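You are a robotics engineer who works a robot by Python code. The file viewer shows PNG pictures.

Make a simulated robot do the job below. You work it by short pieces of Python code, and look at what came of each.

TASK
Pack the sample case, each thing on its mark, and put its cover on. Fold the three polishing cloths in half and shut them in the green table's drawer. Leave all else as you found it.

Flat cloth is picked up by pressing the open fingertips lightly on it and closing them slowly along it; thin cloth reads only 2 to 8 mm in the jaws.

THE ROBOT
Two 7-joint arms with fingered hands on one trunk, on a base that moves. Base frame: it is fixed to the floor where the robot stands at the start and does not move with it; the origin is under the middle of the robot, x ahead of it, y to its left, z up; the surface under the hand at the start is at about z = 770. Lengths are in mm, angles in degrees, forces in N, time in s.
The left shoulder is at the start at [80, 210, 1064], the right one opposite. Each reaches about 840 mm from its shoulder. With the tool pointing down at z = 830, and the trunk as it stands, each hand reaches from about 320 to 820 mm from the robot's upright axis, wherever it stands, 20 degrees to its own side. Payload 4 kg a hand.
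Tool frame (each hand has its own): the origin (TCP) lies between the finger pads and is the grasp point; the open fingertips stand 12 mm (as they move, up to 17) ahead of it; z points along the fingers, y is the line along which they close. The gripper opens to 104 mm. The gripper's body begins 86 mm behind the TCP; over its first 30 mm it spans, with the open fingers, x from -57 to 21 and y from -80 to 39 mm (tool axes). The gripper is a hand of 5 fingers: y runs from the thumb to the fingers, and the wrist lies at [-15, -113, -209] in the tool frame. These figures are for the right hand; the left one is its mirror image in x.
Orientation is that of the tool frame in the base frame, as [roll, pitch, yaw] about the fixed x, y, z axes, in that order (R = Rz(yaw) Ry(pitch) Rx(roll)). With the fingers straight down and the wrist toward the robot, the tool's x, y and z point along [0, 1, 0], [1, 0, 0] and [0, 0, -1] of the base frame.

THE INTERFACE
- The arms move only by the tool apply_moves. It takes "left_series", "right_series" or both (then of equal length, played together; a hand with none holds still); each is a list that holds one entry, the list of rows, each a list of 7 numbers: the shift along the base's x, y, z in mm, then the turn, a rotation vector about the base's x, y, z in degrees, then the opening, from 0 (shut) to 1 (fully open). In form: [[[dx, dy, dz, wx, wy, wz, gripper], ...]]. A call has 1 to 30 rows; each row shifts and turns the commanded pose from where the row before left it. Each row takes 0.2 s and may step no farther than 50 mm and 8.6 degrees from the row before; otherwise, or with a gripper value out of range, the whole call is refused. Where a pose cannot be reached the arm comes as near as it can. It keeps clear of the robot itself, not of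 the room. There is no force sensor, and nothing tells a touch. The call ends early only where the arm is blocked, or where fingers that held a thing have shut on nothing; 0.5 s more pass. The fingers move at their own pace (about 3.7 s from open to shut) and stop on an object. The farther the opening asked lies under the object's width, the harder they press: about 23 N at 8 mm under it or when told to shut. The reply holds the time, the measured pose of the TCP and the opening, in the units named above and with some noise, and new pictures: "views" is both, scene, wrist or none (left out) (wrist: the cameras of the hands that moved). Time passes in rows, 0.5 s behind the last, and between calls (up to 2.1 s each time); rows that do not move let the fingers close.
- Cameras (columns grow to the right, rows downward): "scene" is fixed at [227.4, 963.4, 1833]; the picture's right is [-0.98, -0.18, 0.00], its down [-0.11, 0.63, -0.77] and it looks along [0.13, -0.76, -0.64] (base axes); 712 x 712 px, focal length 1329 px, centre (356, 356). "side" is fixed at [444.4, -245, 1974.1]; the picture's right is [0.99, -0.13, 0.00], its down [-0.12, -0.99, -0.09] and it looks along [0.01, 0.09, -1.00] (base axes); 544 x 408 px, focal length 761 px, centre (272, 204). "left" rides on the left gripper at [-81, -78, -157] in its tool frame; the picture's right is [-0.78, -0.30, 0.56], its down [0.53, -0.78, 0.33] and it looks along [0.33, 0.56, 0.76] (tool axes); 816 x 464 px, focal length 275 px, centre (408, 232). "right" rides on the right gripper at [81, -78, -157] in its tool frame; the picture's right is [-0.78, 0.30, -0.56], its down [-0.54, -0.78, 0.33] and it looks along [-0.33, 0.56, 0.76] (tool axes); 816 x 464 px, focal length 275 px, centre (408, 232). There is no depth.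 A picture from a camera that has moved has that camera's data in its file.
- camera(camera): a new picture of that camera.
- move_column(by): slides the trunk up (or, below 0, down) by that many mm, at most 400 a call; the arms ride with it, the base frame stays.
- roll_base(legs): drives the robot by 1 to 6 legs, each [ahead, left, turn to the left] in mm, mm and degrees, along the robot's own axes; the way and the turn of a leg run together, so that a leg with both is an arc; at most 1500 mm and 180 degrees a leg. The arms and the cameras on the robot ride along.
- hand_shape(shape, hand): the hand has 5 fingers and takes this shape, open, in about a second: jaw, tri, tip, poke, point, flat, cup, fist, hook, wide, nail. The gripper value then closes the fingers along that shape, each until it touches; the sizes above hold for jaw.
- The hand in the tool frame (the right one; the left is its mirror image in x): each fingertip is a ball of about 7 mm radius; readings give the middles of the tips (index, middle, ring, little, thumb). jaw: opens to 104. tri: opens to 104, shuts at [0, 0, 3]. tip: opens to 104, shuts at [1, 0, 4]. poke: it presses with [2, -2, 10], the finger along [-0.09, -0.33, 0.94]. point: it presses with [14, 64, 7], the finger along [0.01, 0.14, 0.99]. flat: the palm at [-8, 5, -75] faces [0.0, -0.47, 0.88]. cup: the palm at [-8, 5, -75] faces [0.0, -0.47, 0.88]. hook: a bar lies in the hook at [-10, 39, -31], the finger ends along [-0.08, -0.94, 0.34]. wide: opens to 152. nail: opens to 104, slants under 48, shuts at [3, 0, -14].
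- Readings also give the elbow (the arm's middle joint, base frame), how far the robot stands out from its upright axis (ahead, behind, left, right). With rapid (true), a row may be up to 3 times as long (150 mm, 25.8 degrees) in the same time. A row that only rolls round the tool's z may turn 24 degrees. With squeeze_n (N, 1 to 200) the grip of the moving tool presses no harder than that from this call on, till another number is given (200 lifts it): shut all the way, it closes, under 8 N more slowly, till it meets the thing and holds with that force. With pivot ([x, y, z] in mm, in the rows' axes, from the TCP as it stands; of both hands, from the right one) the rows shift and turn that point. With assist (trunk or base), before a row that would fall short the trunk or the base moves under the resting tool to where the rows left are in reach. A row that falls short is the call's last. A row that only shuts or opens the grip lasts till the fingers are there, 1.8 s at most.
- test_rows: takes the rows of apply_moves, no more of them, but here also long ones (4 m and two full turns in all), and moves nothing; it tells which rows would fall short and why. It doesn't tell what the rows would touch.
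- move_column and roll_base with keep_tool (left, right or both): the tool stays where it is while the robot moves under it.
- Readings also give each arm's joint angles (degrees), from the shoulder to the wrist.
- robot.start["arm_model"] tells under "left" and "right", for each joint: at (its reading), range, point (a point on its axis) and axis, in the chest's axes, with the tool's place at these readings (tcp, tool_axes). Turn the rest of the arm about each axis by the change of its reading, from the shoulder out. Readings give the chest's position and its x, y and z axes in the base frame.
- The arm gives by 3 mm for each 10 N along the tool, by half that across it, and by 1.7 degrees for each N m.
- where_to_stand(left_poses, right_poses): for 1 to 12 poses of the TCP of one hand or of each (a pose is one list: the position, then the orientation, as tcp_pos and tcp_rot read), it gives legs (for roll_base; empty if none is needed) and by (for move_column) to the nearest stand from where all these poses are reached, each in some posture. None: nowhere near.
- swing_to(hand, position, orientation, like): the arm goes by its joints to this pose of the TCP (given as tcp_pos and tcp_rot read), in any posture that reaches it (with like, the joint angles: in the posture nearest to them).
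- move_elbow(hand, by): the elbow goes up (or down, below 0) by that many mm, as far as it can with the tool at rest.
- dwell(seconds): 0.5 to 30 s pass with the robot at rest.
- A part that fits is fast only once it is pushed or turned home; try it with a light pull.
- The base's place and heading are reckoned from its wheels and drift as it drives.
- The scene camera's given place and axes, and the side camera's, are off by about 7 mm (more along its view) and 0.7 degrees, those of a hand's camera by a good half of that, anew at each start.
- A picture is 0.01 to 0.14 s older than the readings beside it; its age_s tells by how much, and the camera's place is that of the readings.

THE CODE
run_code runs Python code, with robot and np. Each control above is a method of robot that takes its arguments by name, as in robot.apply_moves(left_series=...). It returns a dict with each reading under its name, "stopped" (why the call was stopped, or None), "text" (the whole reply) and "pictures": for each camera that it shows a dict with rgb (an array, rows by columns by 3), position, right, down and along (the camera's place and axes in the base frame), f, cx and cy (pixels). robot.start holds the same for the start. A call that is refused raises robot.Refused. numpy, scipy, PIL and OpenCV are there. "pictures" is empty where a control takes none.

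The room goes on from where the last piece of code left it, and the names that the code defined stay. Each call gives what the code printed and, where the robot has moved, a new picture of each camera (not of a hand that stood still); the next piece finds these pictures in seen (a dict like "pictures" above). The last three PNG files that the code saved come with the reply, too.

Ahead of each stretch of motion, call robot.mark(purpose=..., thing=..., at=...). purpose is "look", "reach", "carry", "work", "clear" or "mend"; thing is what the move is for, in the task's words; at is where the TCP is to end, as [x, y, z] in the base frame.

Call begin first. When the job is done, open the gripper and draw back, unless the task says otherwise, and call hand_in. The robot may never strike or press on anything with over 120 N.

Request:
begin()

```text
The code runs in /workdir/runs/start0.
clock: 0.0
left_tcp_pos: [589.0, 36.2, 922.3]
left_tcp_rot: [-179.9, -0.1, 90.0]
left_grip_width: 103.7
left_shape: jaw
left_fingertips: [[-5.8, 58.3, 3.0], [11.1, 58.6, 4.2], [27.8, 59.7, 0.0], [41.9, 57.5, -18.8], [-0.7, -59.8, 1.8]]
left_joint angles: [-40.2, 62.7, 28.6, 81.3, -35.8, -97.5, -1.0]
left_elbow: [271.0, 36.0, 911.0]
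right_tcp_pos: [409.9, -379.2, 916.1]
right_tcp_rot: [180.0, -0.1, 89.8]
right_grip_width: 103.7
right_shape: jaw
right_fingertips: [[6.0, 58.4, 3.0], [-11.1, 58.4, 4.5], [-28.3, 58.6, -0.6], [-44.0, 57.3, -19.0], [0.3, -60.2, 2.3]]
right_joint angles: [84.2, 63.7, -53.1, 115.2, 66.3, -96.5, 12.5]
right_elbow: [91.0, -474.0, 920.0]
trunk travel left (down, up): [-439.0, 401.0]
robot x, y, heading: [2.7, 0.9, 0.1]
stands out: [660.0, 270.0, 300.0, 540.0]
chest position: [2.5, -1.7, 1064.2]
chest axes: [[1.0, 0.0, -0.0023], [0.0, 1.0, 0.0016], [0.0023, -0.0016, 1.0]]
at 0 s; pictures: scene, right, left, side
```

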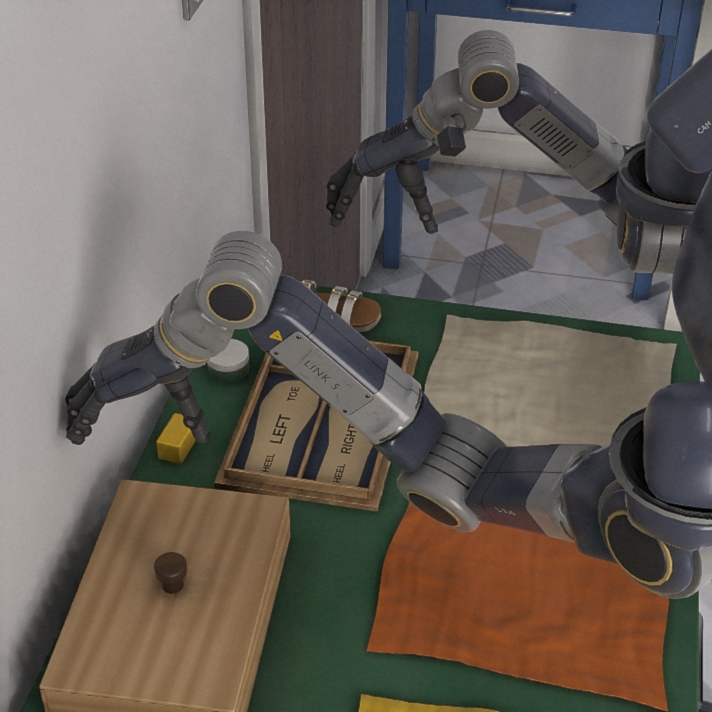

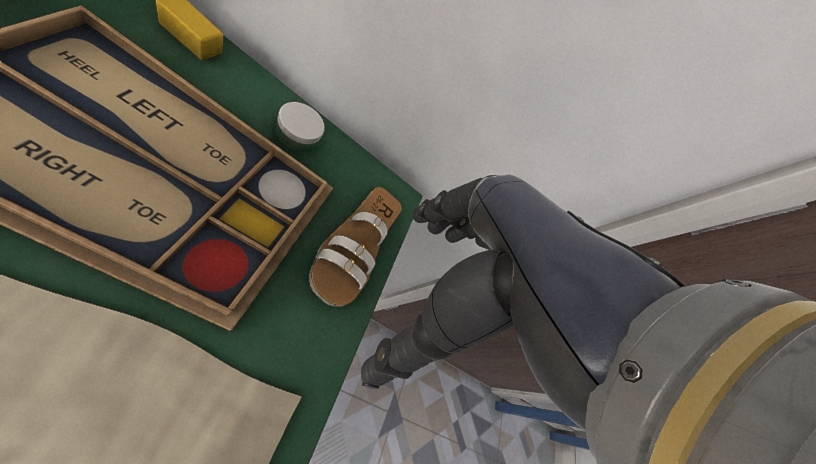

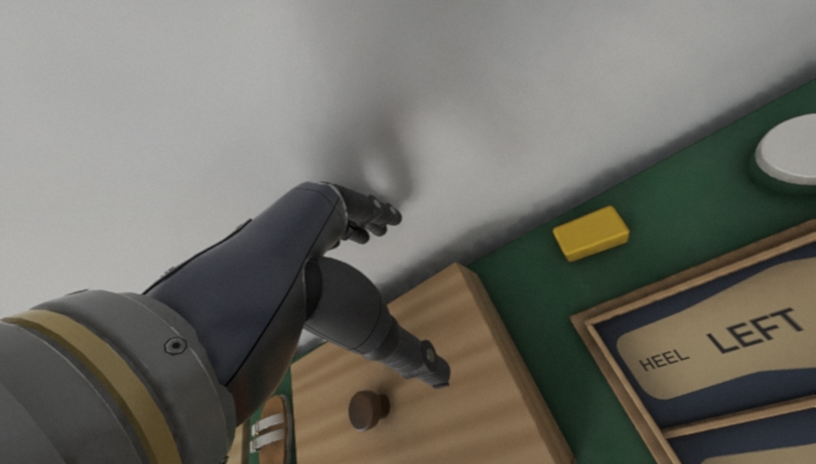

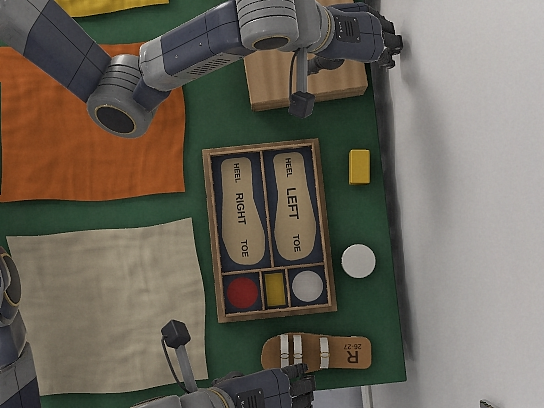

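```python
import numpy as np, cv2, json
from PIL import Image
S=robot.start
print(S.keys())
for k,v in S.items():
    if k not in('pictures','text'): print(k,v)
for k,p in S['pictures'].items():
    print(k,{a:(b if a!='rgb' else b.shape) for a,b in p.items()})
def save(img,name,scale=1,crop=None):
    a=img['rgb'] if isinstance(img,dict) else img
    if crop: a=a[crop[1]:crop[3],crop[0]:crop[2]]
    a=cv2.resize(np.ascontiguousarray(a),None,fx=scale,fy=scale,interpolation=cv2.INTER_CUBIC)
    Image.fromarray(a).save(name)
P0=S['pictures']
save(P0['side'],'a.png',3)
save(P0['scene'],'b.png',2)
save(P0['left'],'c.png',2)
```

```text
dict_keys(['stopped', 'text', 'clock', 'left_tcp_pos', 'left_tcp_rot', 'left_grip_width', 'left_shape', 'left_fingertips', 'left_joint angles', 'left_elbow', 'right_tcp_pos', 'right_tcp_rot', 'right_grip_width', 'right_shape', 'right_fingertips', 'right_joint angles', 'right_elbow', 'trunk travel left (down, up)', 'robot x, y, heading', 'stands out', 'chest position', 'chest axes', 'pictures', 'arm_model'])
stopped None
clock 0.0
left_tcp_pos [589.0, 36.2, 922.3]
left_tcp_rot [-179.9, -0.1, 90.0]
left_grip_width 103.7
left_shape jaw
left_fingertips [[-5.8, 58.3, 3.0], [11.1, 58.6, 4.2], [27.8, 59.7, 0.0], [41.9, 57.5, -18.8], [-0.7, -59.8, 1.8]]
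left_joint angles [-40.2, 62.7, 28.6, 81.3, -35.8, -97.5, -1.0]
left_elbow [271.0, 36.0, 911.0]
right_tcp_pos [409.9, -379.2, 916.1]
right_tcp_rot [180.0, -0.1, 89.8]
right_grip_width 103.7
right_shape jaw
right_fingertips [[6.0, 58.4, 3.0], [-11.1, 58.4, 4.5], [-28.3, 58.6, -0.6], [-44.0, 57.3, -19.0], [0.3, -60.2, 2.3]]
right_joint angles [84.2, 63.7, -53.1, 115.2, 66.3, -96.5, 12.5]
right_elbow [91.0, -474.0, 920.0]
trunk travel left (down, up) [-439.0, 401.0]
robot x, y, heading [2.7, 0.9, 0.1]
stands out [660.0, 270.0, 300.0, 540.0]
chest position [2.5, -1.7, 1064.2]
chest axes [[1.0, 0.0, -0.0023], [0.0, 1.0, 0.0016], [0.0023, -0.0016, 1.0]]
arm_model {'left': {'at': [-40.24, 62.65, 28.62, 81.34, -35.81, -97.52, -0.98], 'range': [[-107.0, 107.0], [-66.0, 124.0], [-147.0, 147.0], [2.0, 147.0], [-164.0, 164.0], [-115.0, 115.0], [-172.0, 172.0]], 'point': [[77.4, 211.8, 69.9], [77.5, 211.7, -0.1], [138.7, 160.0, -41.2], [268.9, 37.2, -152.8], [325.6, 50.7, -73.9], [470.6, 54.5, 69.6], [512.9, 54.4, 13.8]], 'axis': [[-0.0023, 0.0016, 1.0], [-0.646, -0.7633, -0.0003], [-0.679, 0.5745, 0.4569], [-0.4001, -0.8115, 0.4258], [-0.7107, -0.0186, -0.7033], [0.0141, -0.9998, 0.0123], [-0.6044, 0.0013, 0.7967]], 'slides': [False, False, False, False, False, False, False], 'tcp': [584.7, 39.1, -139.2], 'tool_axes': [[-0.0005, 1.0, -0.002], [1.0, 0.0005, 0.0032], [0.0032, -0.002, -1.0]]}, 'right': {'at': [84.22, 63.65, -53.07, 115.17, 66.28, -96.49, 12.46], 'range': [[-107.0, 107.0], [-66.0, 124.0], [-147.0, 147.0], [2.0, 147.0], [-164.0, 164.0], [-115.0, 115.0], [-172.0, 172.0]], 'point': [[77.4, -208.2, 70.6], [77.5, -208.3, 0.6], [85.8, -288.6, -39.2], [88.5, -472.3, -142.9], [147.5, -434.1, -74.4], [291.1, -390.7, 63.7], [333.5, -390.9, 8.0]], 'axis': [[0.0023, -0.0016, -1.0],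 [-0.9949, -0.1007, -0.0021], [0.0913, -0.8923, -0.4422], [-0.5637, -0.4123, 0.7157], [0.7042, 0.2131, 0.6773], [0.1686, -0.9768, 0.132], [0.6058, -0.003, -0.7956]], 'slides': [False, False, False, False, False, False, False], 'tcp': [405.7, -376.3, -144.9], 'tool_axes': [[0.0032, 1.0, -0.0014], [1.0, -0.0032, 0.005], [0.005, -0.0014, -1.0]]}}
scene {'position': array([ 227.4,  963.4, 1833. ]), 'right': array([-0.9845, -0.1754,  0.    ]), 'down': array([-0.1123,  0.6304, -0.7681]), 'along': array([ 0.1347, -0.7562, -0.6403]), 'f': 1328.6, 'cx': 356.0, 'cy': 356.0, 'age_s': 0.123, 'rgb': (712, 712, 3)}
right {'position': array([ 332.5, -298. , 1073.9]), 'right': array([ 0.2925, -0.7784,  0.5554]), 'down': array([-0.7795, -0.5306, -0.3332]), 'along': array([ 0.554 , -0.3355, -0.7619]), 'f': 274.8, 'cx': 408.0, 'cy': 232.0, 'age_s': 0.12, 'rgb': (464, 816, 3)}
left {'position': array([ 512.6,  -45.4, 1079.4]), 'right': array([-0.2979, -0.7752, -0.5571]), 'down': array([-0.7771,  0.5359, -0.3302]), 'along': array([ 0.5546,  0.3345, -0.762 ]), 'f': 274.8, 'cx': 408.0, 'cy': 232.0, 'age_s': 0.126, 'rgb': (464, 816, 3)}
side {'position': array([ 444.4, -245. , 1974.1]), 'right': array([ 0.9921, -0.1251,  0.    ]), 'down': array([-0.1247, -0.9885, -0.0861]), 'along': array([ 0.0108,  0.0855, -0.9963]), 'f': 761.3, 'cx': 272.0, 'cy': 204.0, 'age_s': 0.116, 'rgb': (408, 544, 3)}
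at 0 s; pictures: a.png, b.png, c.png
```

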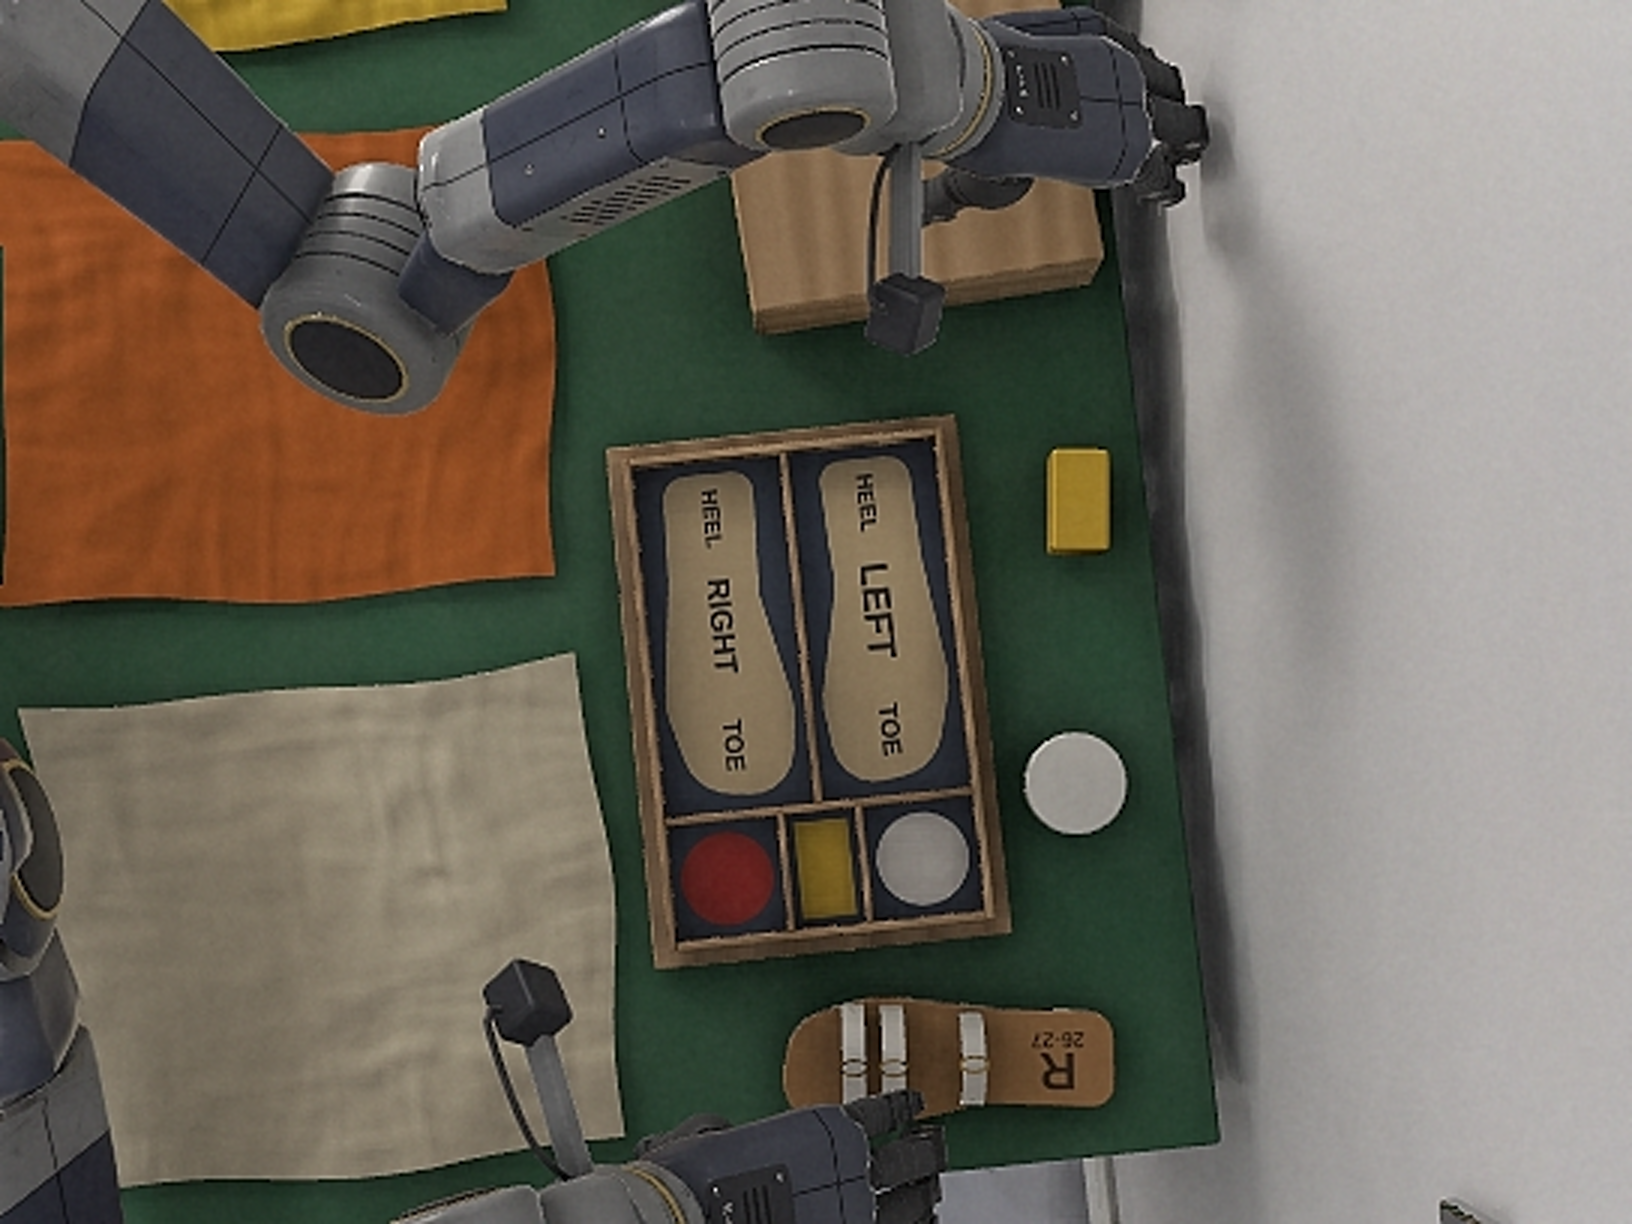

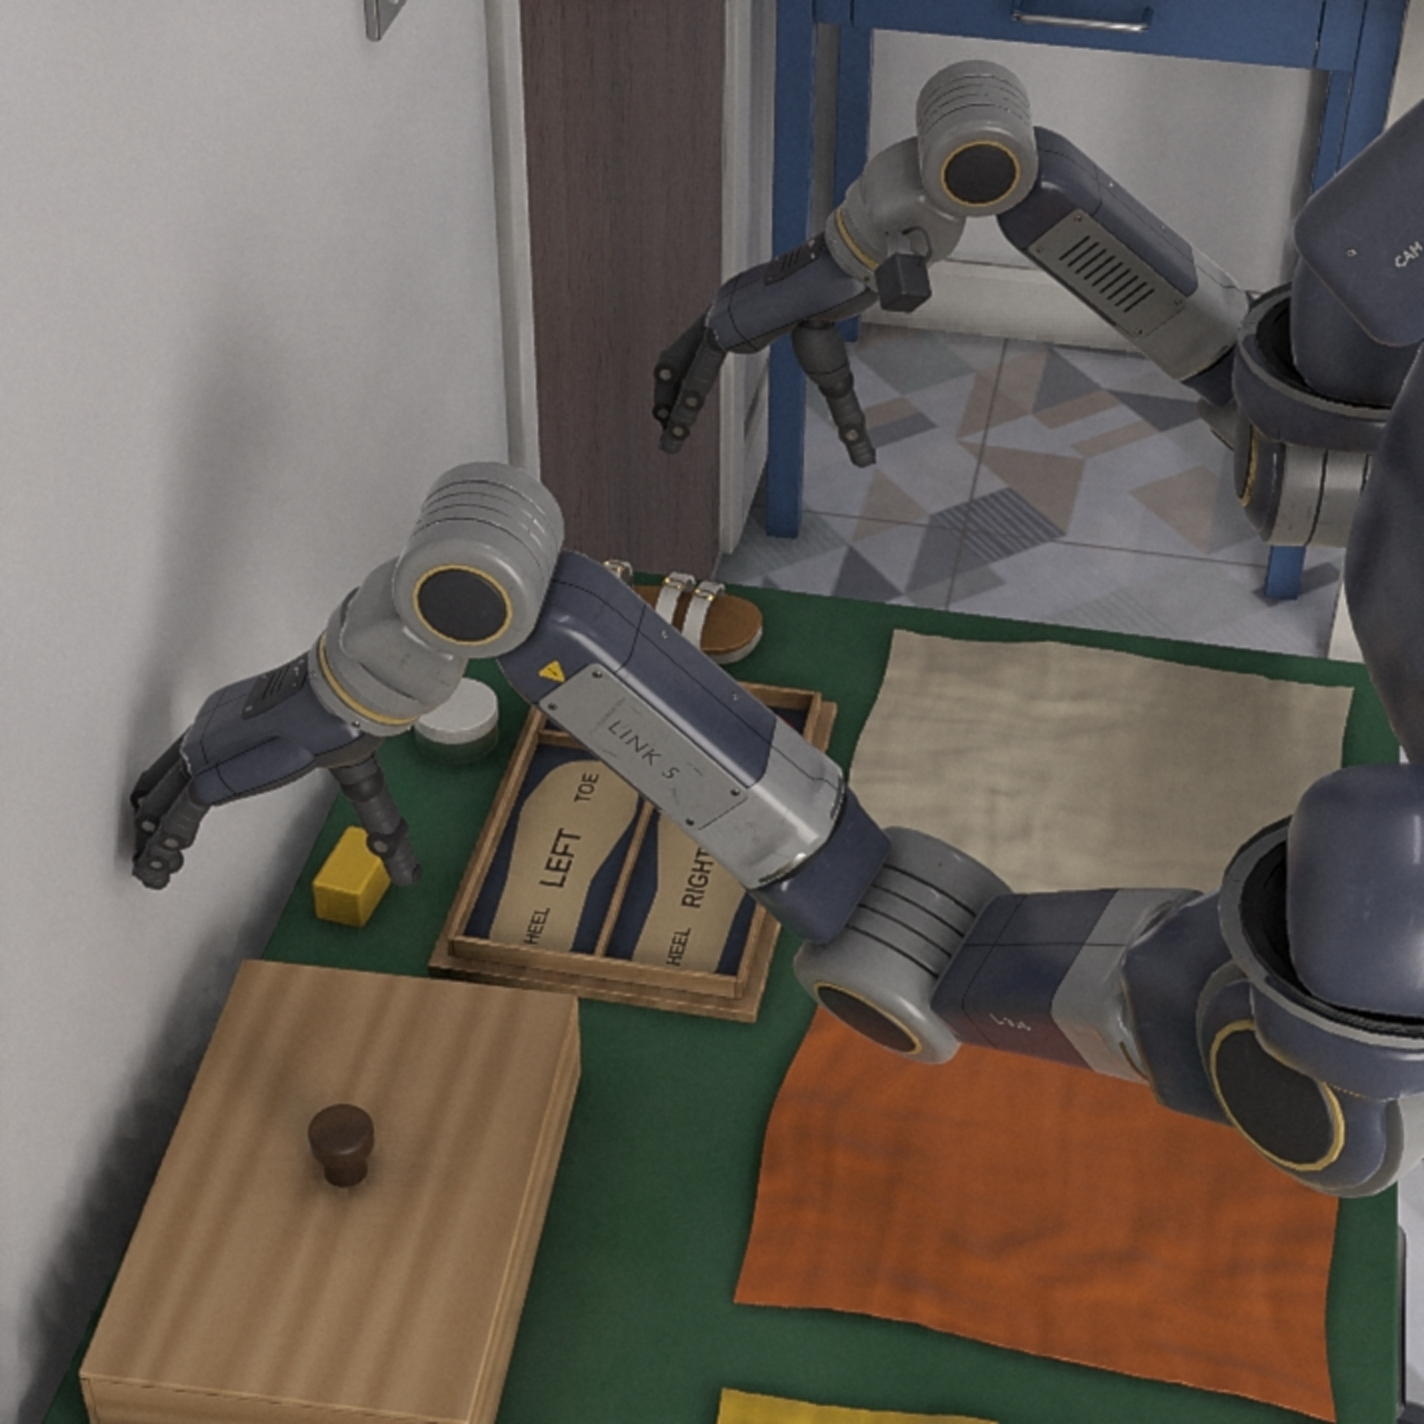

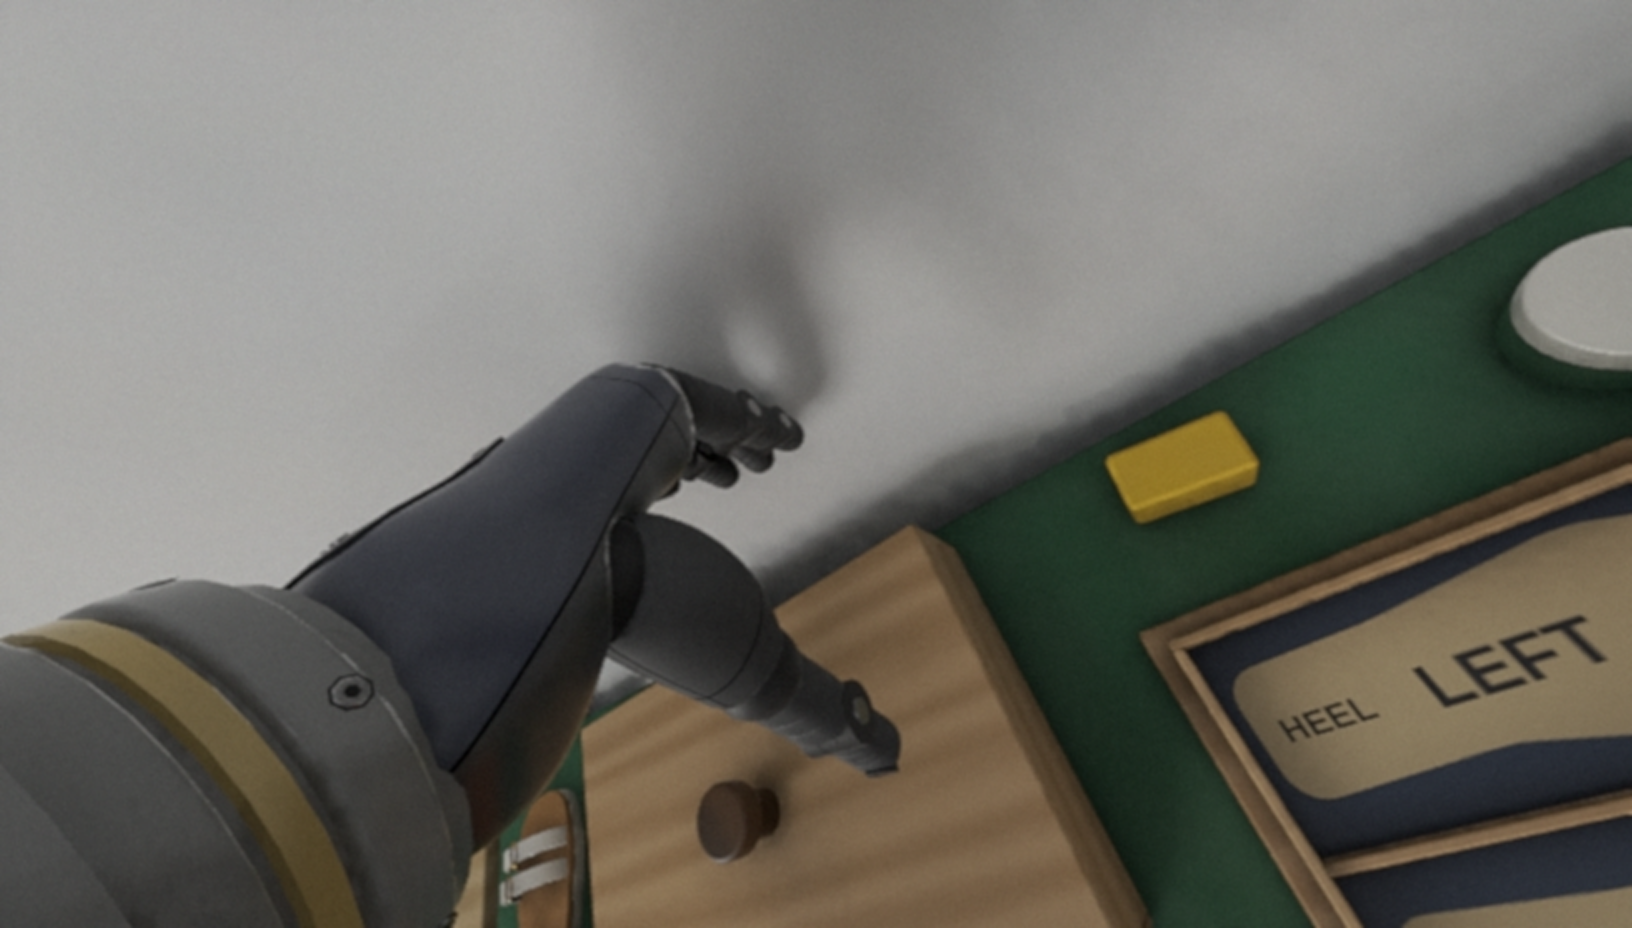

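```python
from scipy.spatial.transform import Rotation as Rot
def ray(p,u,v):
    d=np.array(p['along'])+np.array(p['right'])*(u-p['cx'])/p['f']+np.array(p['down'])*(v-p['cy'])/p['f']
    return np.array(p['position'],float),d/np.linalg.norm(d)
def onz(p,u,v,z):
    o,d=ray(p,u,v); return o+d*(z-o[2])/d[2]
def proj(p,X):
    r=np.array(X,float)-np.array(p['position']); z=r@np.array(p['along'])
    return np.stack([p['cx']+p['f']*(r@np.array(p['right']))/z,p['cy']+p['f']*(r@np.array(p['down']))/z],-1)
def tri(*obs):
    A=np.zeros((3,3));b=np.zeros(3);R=[]
    for p,u,v in obs:
        o,d=ray(p,u,v);M=np.eye(3)-np.outer(d,d);A+=M;b+=M@o;R.append((o,M))
    X=np.linalg.solve(A,b)
    return X.round(1),[round(float(np.linalg.norm(M@(X-o))),1) for o,M in R]
np.set_printoptions(suppress=True,precision=1,linewidth=160)
sd,sc,L0,R0=P0['side'],P0['scene'],P0['left'],P0['right']
print('case base corner near-left',tri((sd,608/3,449/3),(sc,756/2,1015/2)))
print('case base corner far-left',tri((sd,953/3,415/3),(sc,431/2,965/2),(L0,1142/2,634/2)))
print('case base corner near-right',tri((sd,656/3,967/3),(sc,836/2,703/2),(R0,231,329)))
print('beige corner',tri((sd,623/3,1136/3),(sc,893/2,631/2),(R0,301,397)))
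print('tin',tri((sd,1076/3,783/3),(sc,456/2,708/2),(R0,301,121)))
print('knob',tri((sc,341/2,1127/2),(L0,722/2,822/2)))
print('cover corner',tri((sc,243/2,962/2),(L0,914/2,524/2),(sd,1103/3,256/3)))
for n,(u,v) in dict(tablecorner=(1220,1140),tablefar=(1115,230),beige1=(575,654),beige2=(20,709),beige3=(623,1136),or1=(554,575),or2=(2,605),yel=(507,10),sand_toe=(785,1065),sand_heel=(1113,1060),sponge=(1079,500)).items():
    print(n,onz(sd,u/3,v/3,770))
for n,(u,v) in dict(tablenear=(1398,800),tablenear2=(1398,1400),or1=(735,1302),or2=(1336,1420),yel=(721,1389),beige=(1353,688)).items():
    print(n,onz(sc,u/2,v/2,770))
print('L sandal',onz(L0,272,398,780),onz(L0,272,460,780),onz(L0,240,445,780))
save(L0,'a.png',6,(200,340,400,464))
save(R0,'b.png',2)
```

```text
case base corner near-left (array([370. , -39.8, 773.2]), [11.5, 11.5])
case base corner far-left (array([551.6, -40. , 776.5]), [11.4, 13.3, 6.4])
case base corner near-right (array([ 360.4, -308.2,  777.5]), [11.1, 14.8, 8.0])
beige corner (array([ 333.1, -392.8,  772.4]), [11.1, 16.6, 9.1])
tin (array([ 588.8, -241.7,  791.6]), [11.5, 12.3, 5.6])
knob (array([544.3, 156.6, 863.8]), [7.4, 7.4])
cover corner (array([634.6,  23. , 825.5]), [13.2, 5.4, 10.9])
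tablecorner [ 631.  -440.7  770. ]
tablefar [642.5  42.5 770. ]
beige1 [ 328.3 -147.8  770. ]
beige2 [  34.7 -140.1  770. ]
beige3 [ 323.9 -399.9  770. ]
or1 [ 322.2 -104.8  770. ]
or2 [ 30.5 -84.1 770. ]
yel [332.4 203.9 770. ]
sand_toe [ 411.8 -374.4  770. ]
sand_heel [ 581.5 -393.2  770. ]
sponge [603.6 -99.9 770. ]
tablenear [  30.7 -283.   770. ]
tablenear2 [ 39.2 154.9 770. ]
or1 [360.1 153.6 770. ]
or2 [ 68.4 171.6 770. ]
yel [358.1 205.3 770. ]
beige [  56.6 -386.3  770. ]
L sandal [614.2 409.5 780. ] [535.2 412.5 780. ] [572.  495.5 780. ]
at 0 s; pictures: a.png, b.png
```

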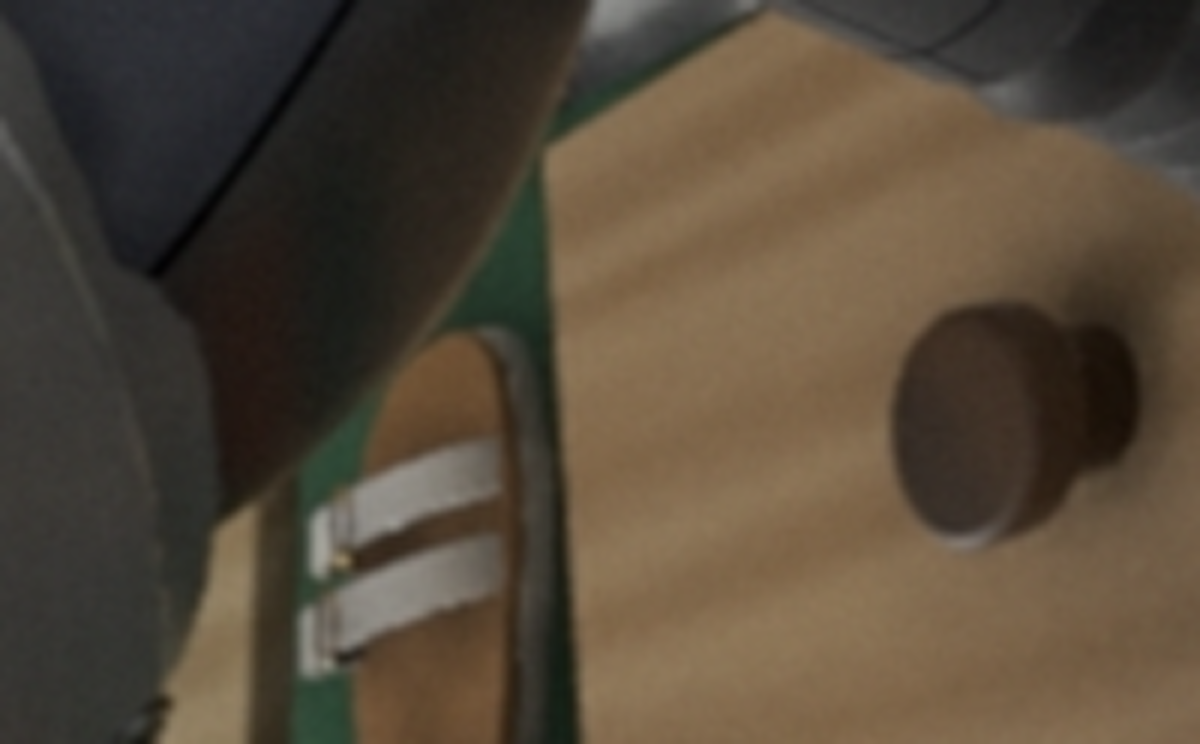

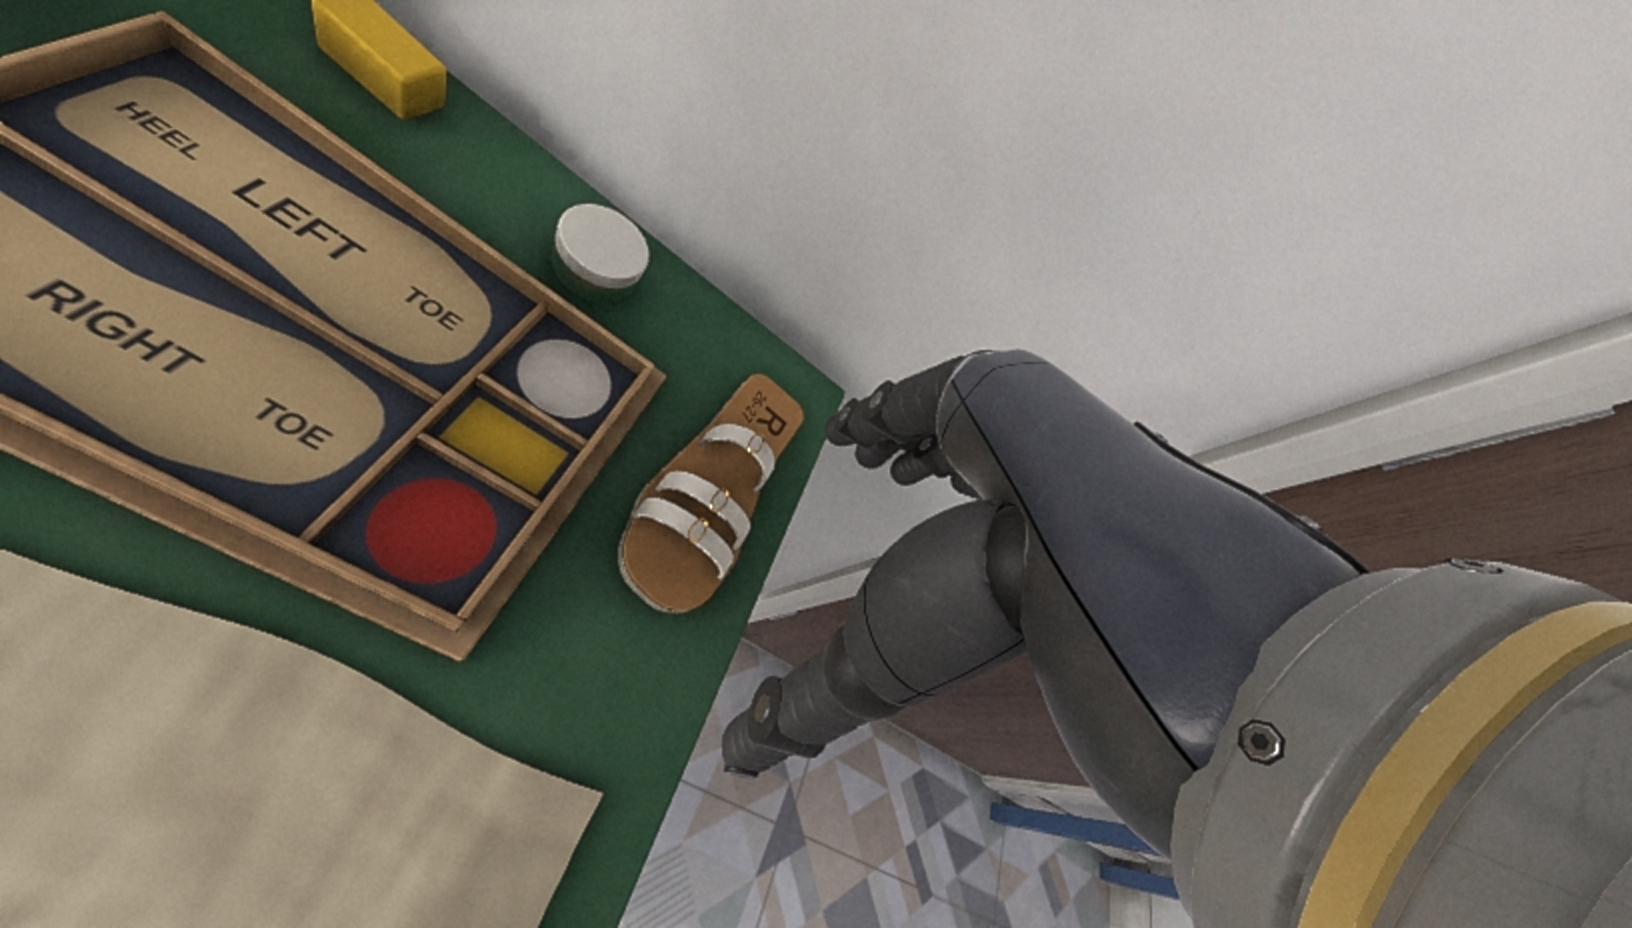

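```python
def shot(cam,n=4):
    ps=[robot.camera(camera=cam)['pictures'][cam] for _ in range(n)]
    p=dict(ps[-1]); p['rgb']=np.clip(np.mean([q['rgb'].astype(float) for q in ps],0)+.5,0,255).astype(np.uint8)
    for k in('position','right','down','along'): p[k]=np.mean([q[k] for q in ps],0)
    p['cam']=cam
    return p
def zoom(p,crop,s,name=None,pts=None,lines=None,gain=1.0,step=None):
    a=p['rgb'] if isinstance(p,dict) else p
    x0,y0,x1,y1=crop
    x0=max(x0,0);y0=max(y0,0);x1=min(x1,a.shape[1]);y1=min(y1,a.shape[0])
    b=np.clip(255*(a[y0:y1,x0:x1]/255.)**(1/gain),0,255).astype(np.uint8)
    b=cv2.resize(b,None,fx=s,fy=s,interpolation=cv2.INTER_CUBIC)
    step=step or (10 if s>=5 else 20 if s>=2.5 else 50)
    for x in range(-(-x0//step)*step,x1,step):
        X=int((x-x0)*s);cv2.line(b,(X,0),(X,8),(0,255,255),1);cv2.putText(b,str(x),(X-10,20),0,.38,(0,255,255),1)
        for y in range(-(-y0//step)*step,y1,step): cv2.circle(b,(X,int((y-y0)*s)),1,(0,255,255),-1)
    for y in range(-(-y0//step)*step,y1,step):
        Y=int((y-y0)*s);cv2.line(b,(0,Y),(8,Y),(0,255,255),1);cv2.putText(b,str(y),(10,Y+4),0,.38,(0,255,255),1)
    if pts is not None:
        for u,v in np.reshape(pts,(-1,2)): cv2.drawMarker(b,(int((u-x0)*s),int((v-y0)*s)),(255,0,255),cv2.MARKER_CROSS,10,1)
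    if lines is not None:
        for l in lines: cv2.polylines(b,[np.int32((np.array(l)-[x0,y0])*s)],False,(255,0,255),1,cv2.LINE_AA)
    if name: Image.fromarray(b).save(name)
    return b
sd,sc,L0,R0=[shot(c) for c in('side','scene','left','right')]
zoom(sd,(190,125,400,385),5,'a.png',gain=1.3)
zoom(sc,(140,265,440,525),5,'b.png',gain=1.3)
zoom(R0,(0,0,430,350),3.5,'c.png',gain=1.3)
```

```text
at 0 s; pictures: a.png, b.png, c.png
```

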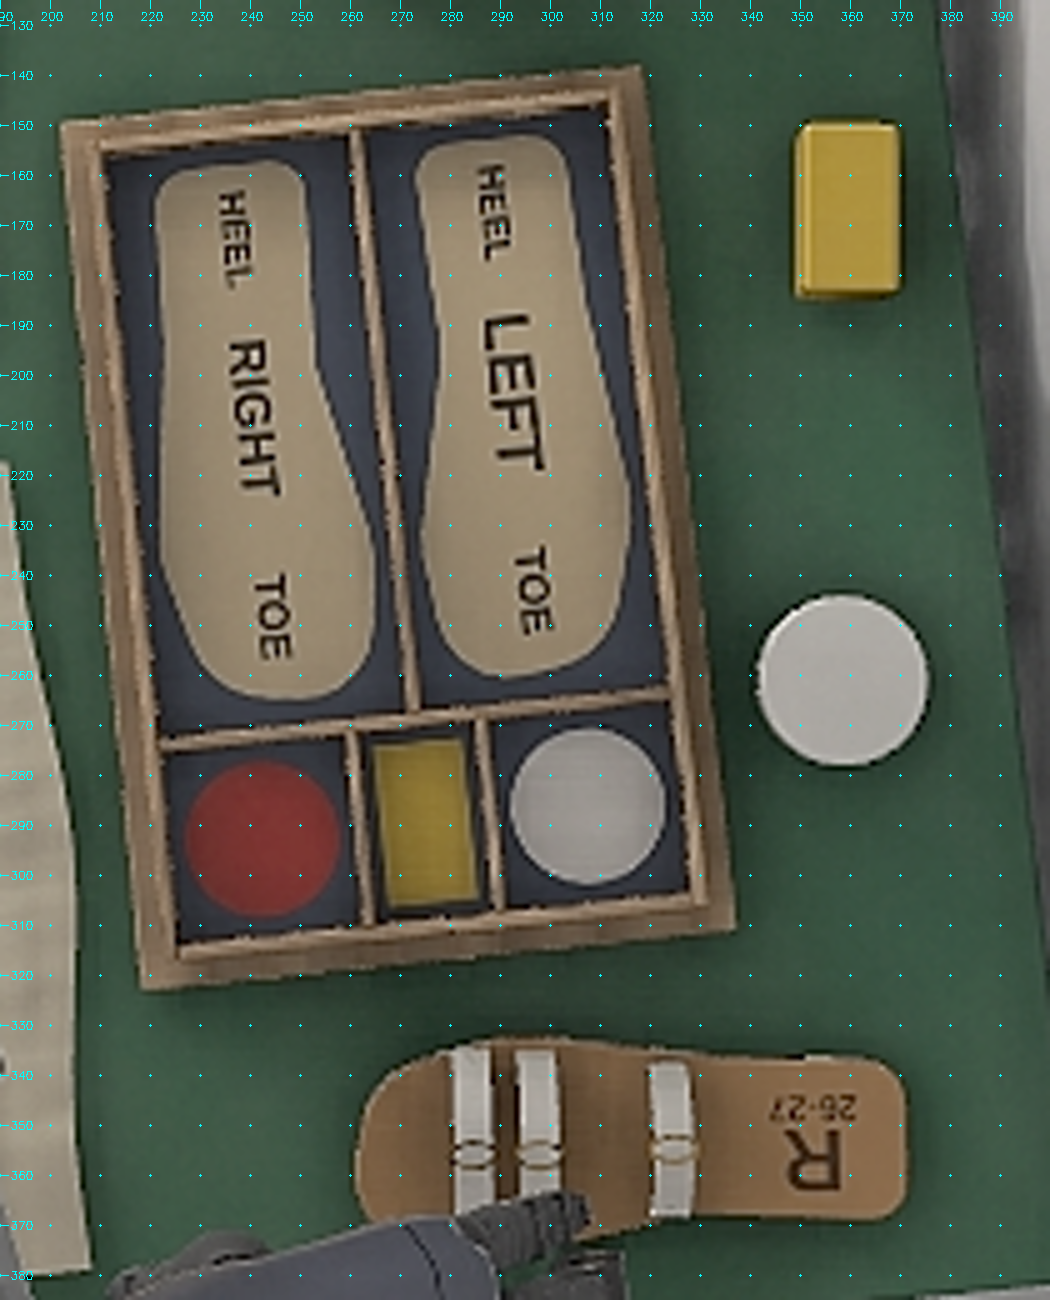

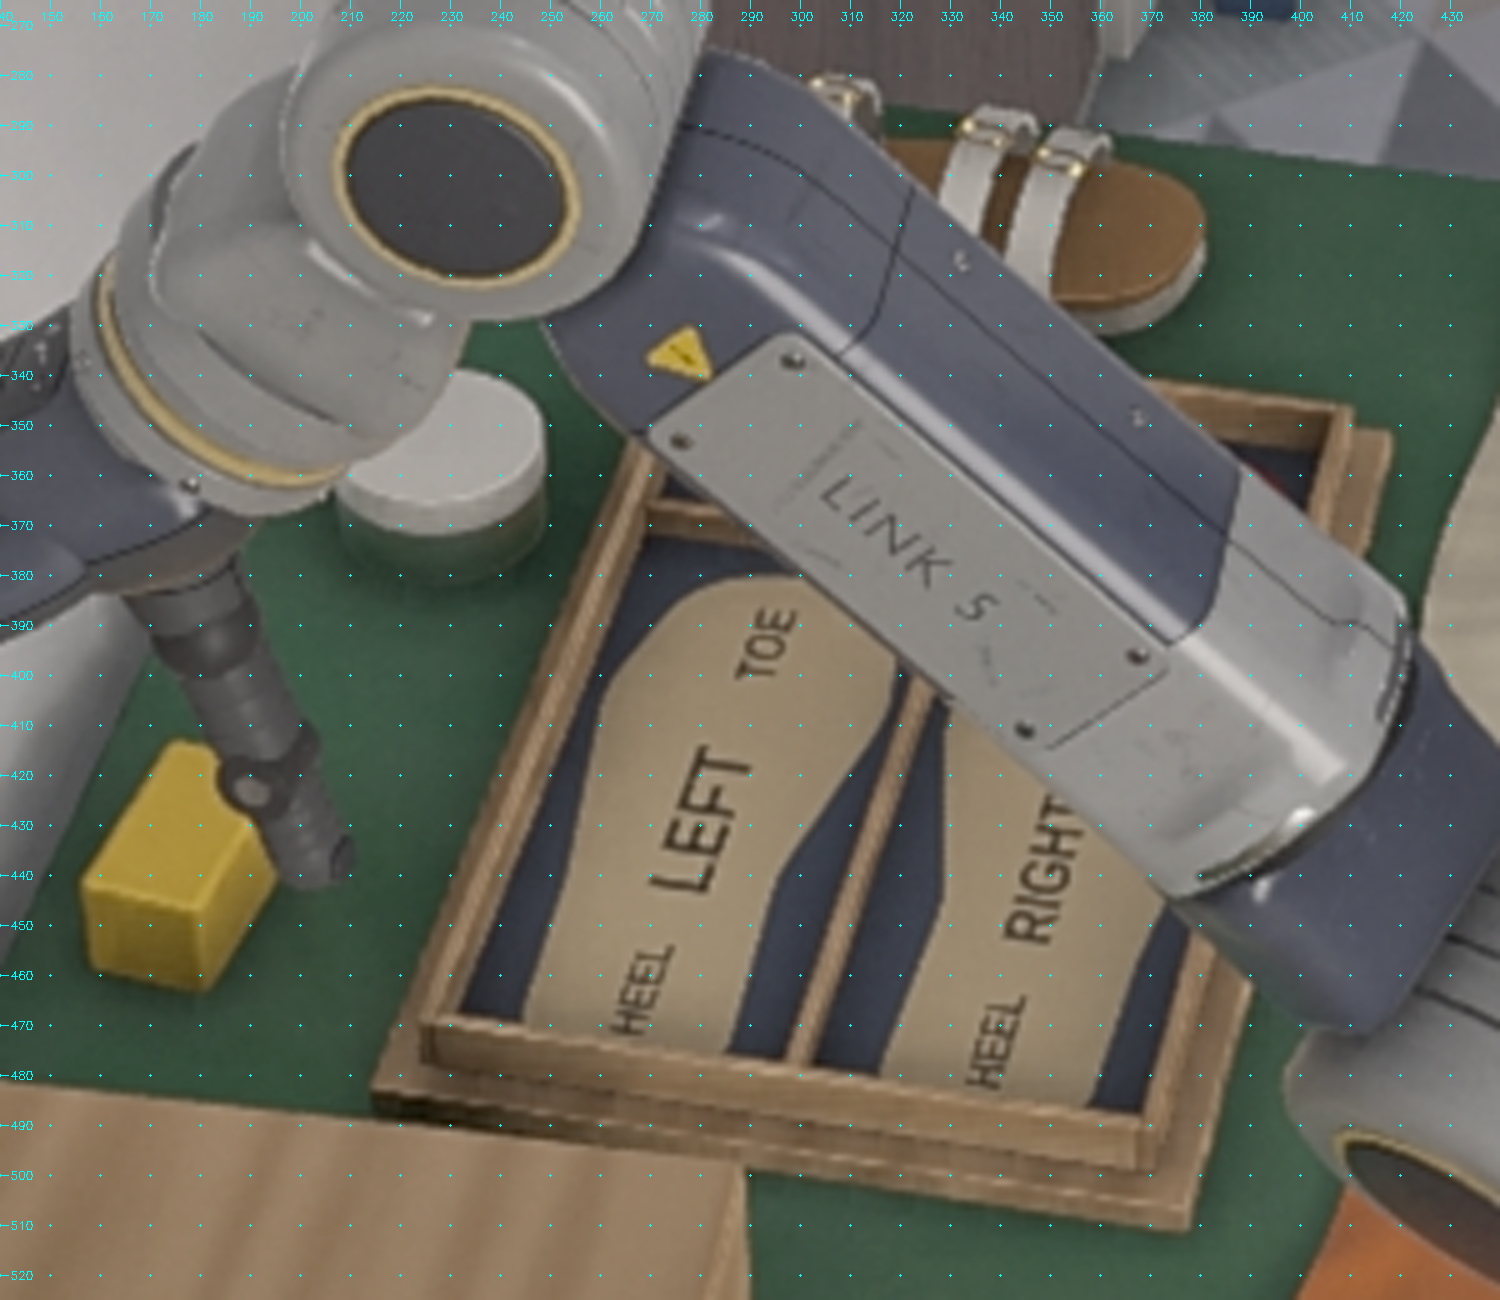

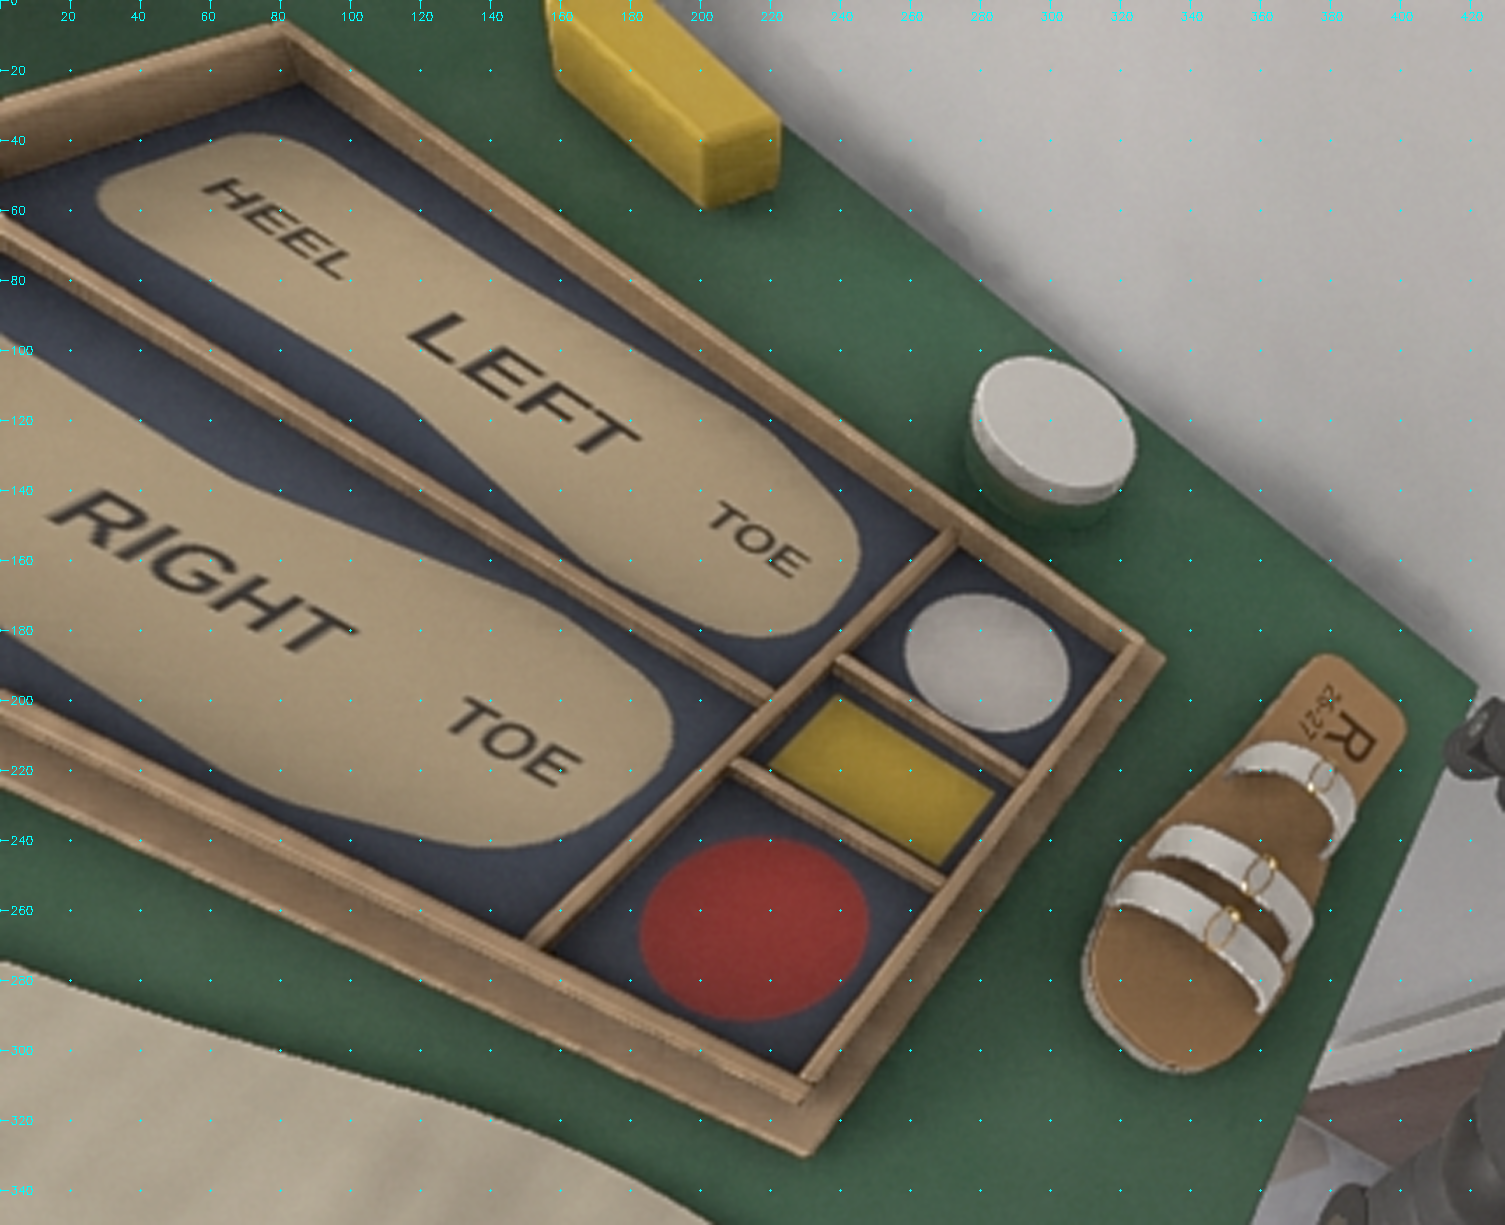

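```python
zoom(L0,(430,90,816,464),3.5,'a.png',gain=1.3)
zoom(sc,(0,460,400,712),3.5,'b.png',gain=1.3)
zoom(sd,(0,0,420,240),3.5,'c.png',gain=1.3)
```

```text
at 0 s; pictures: a.png, b.png, c.png
```

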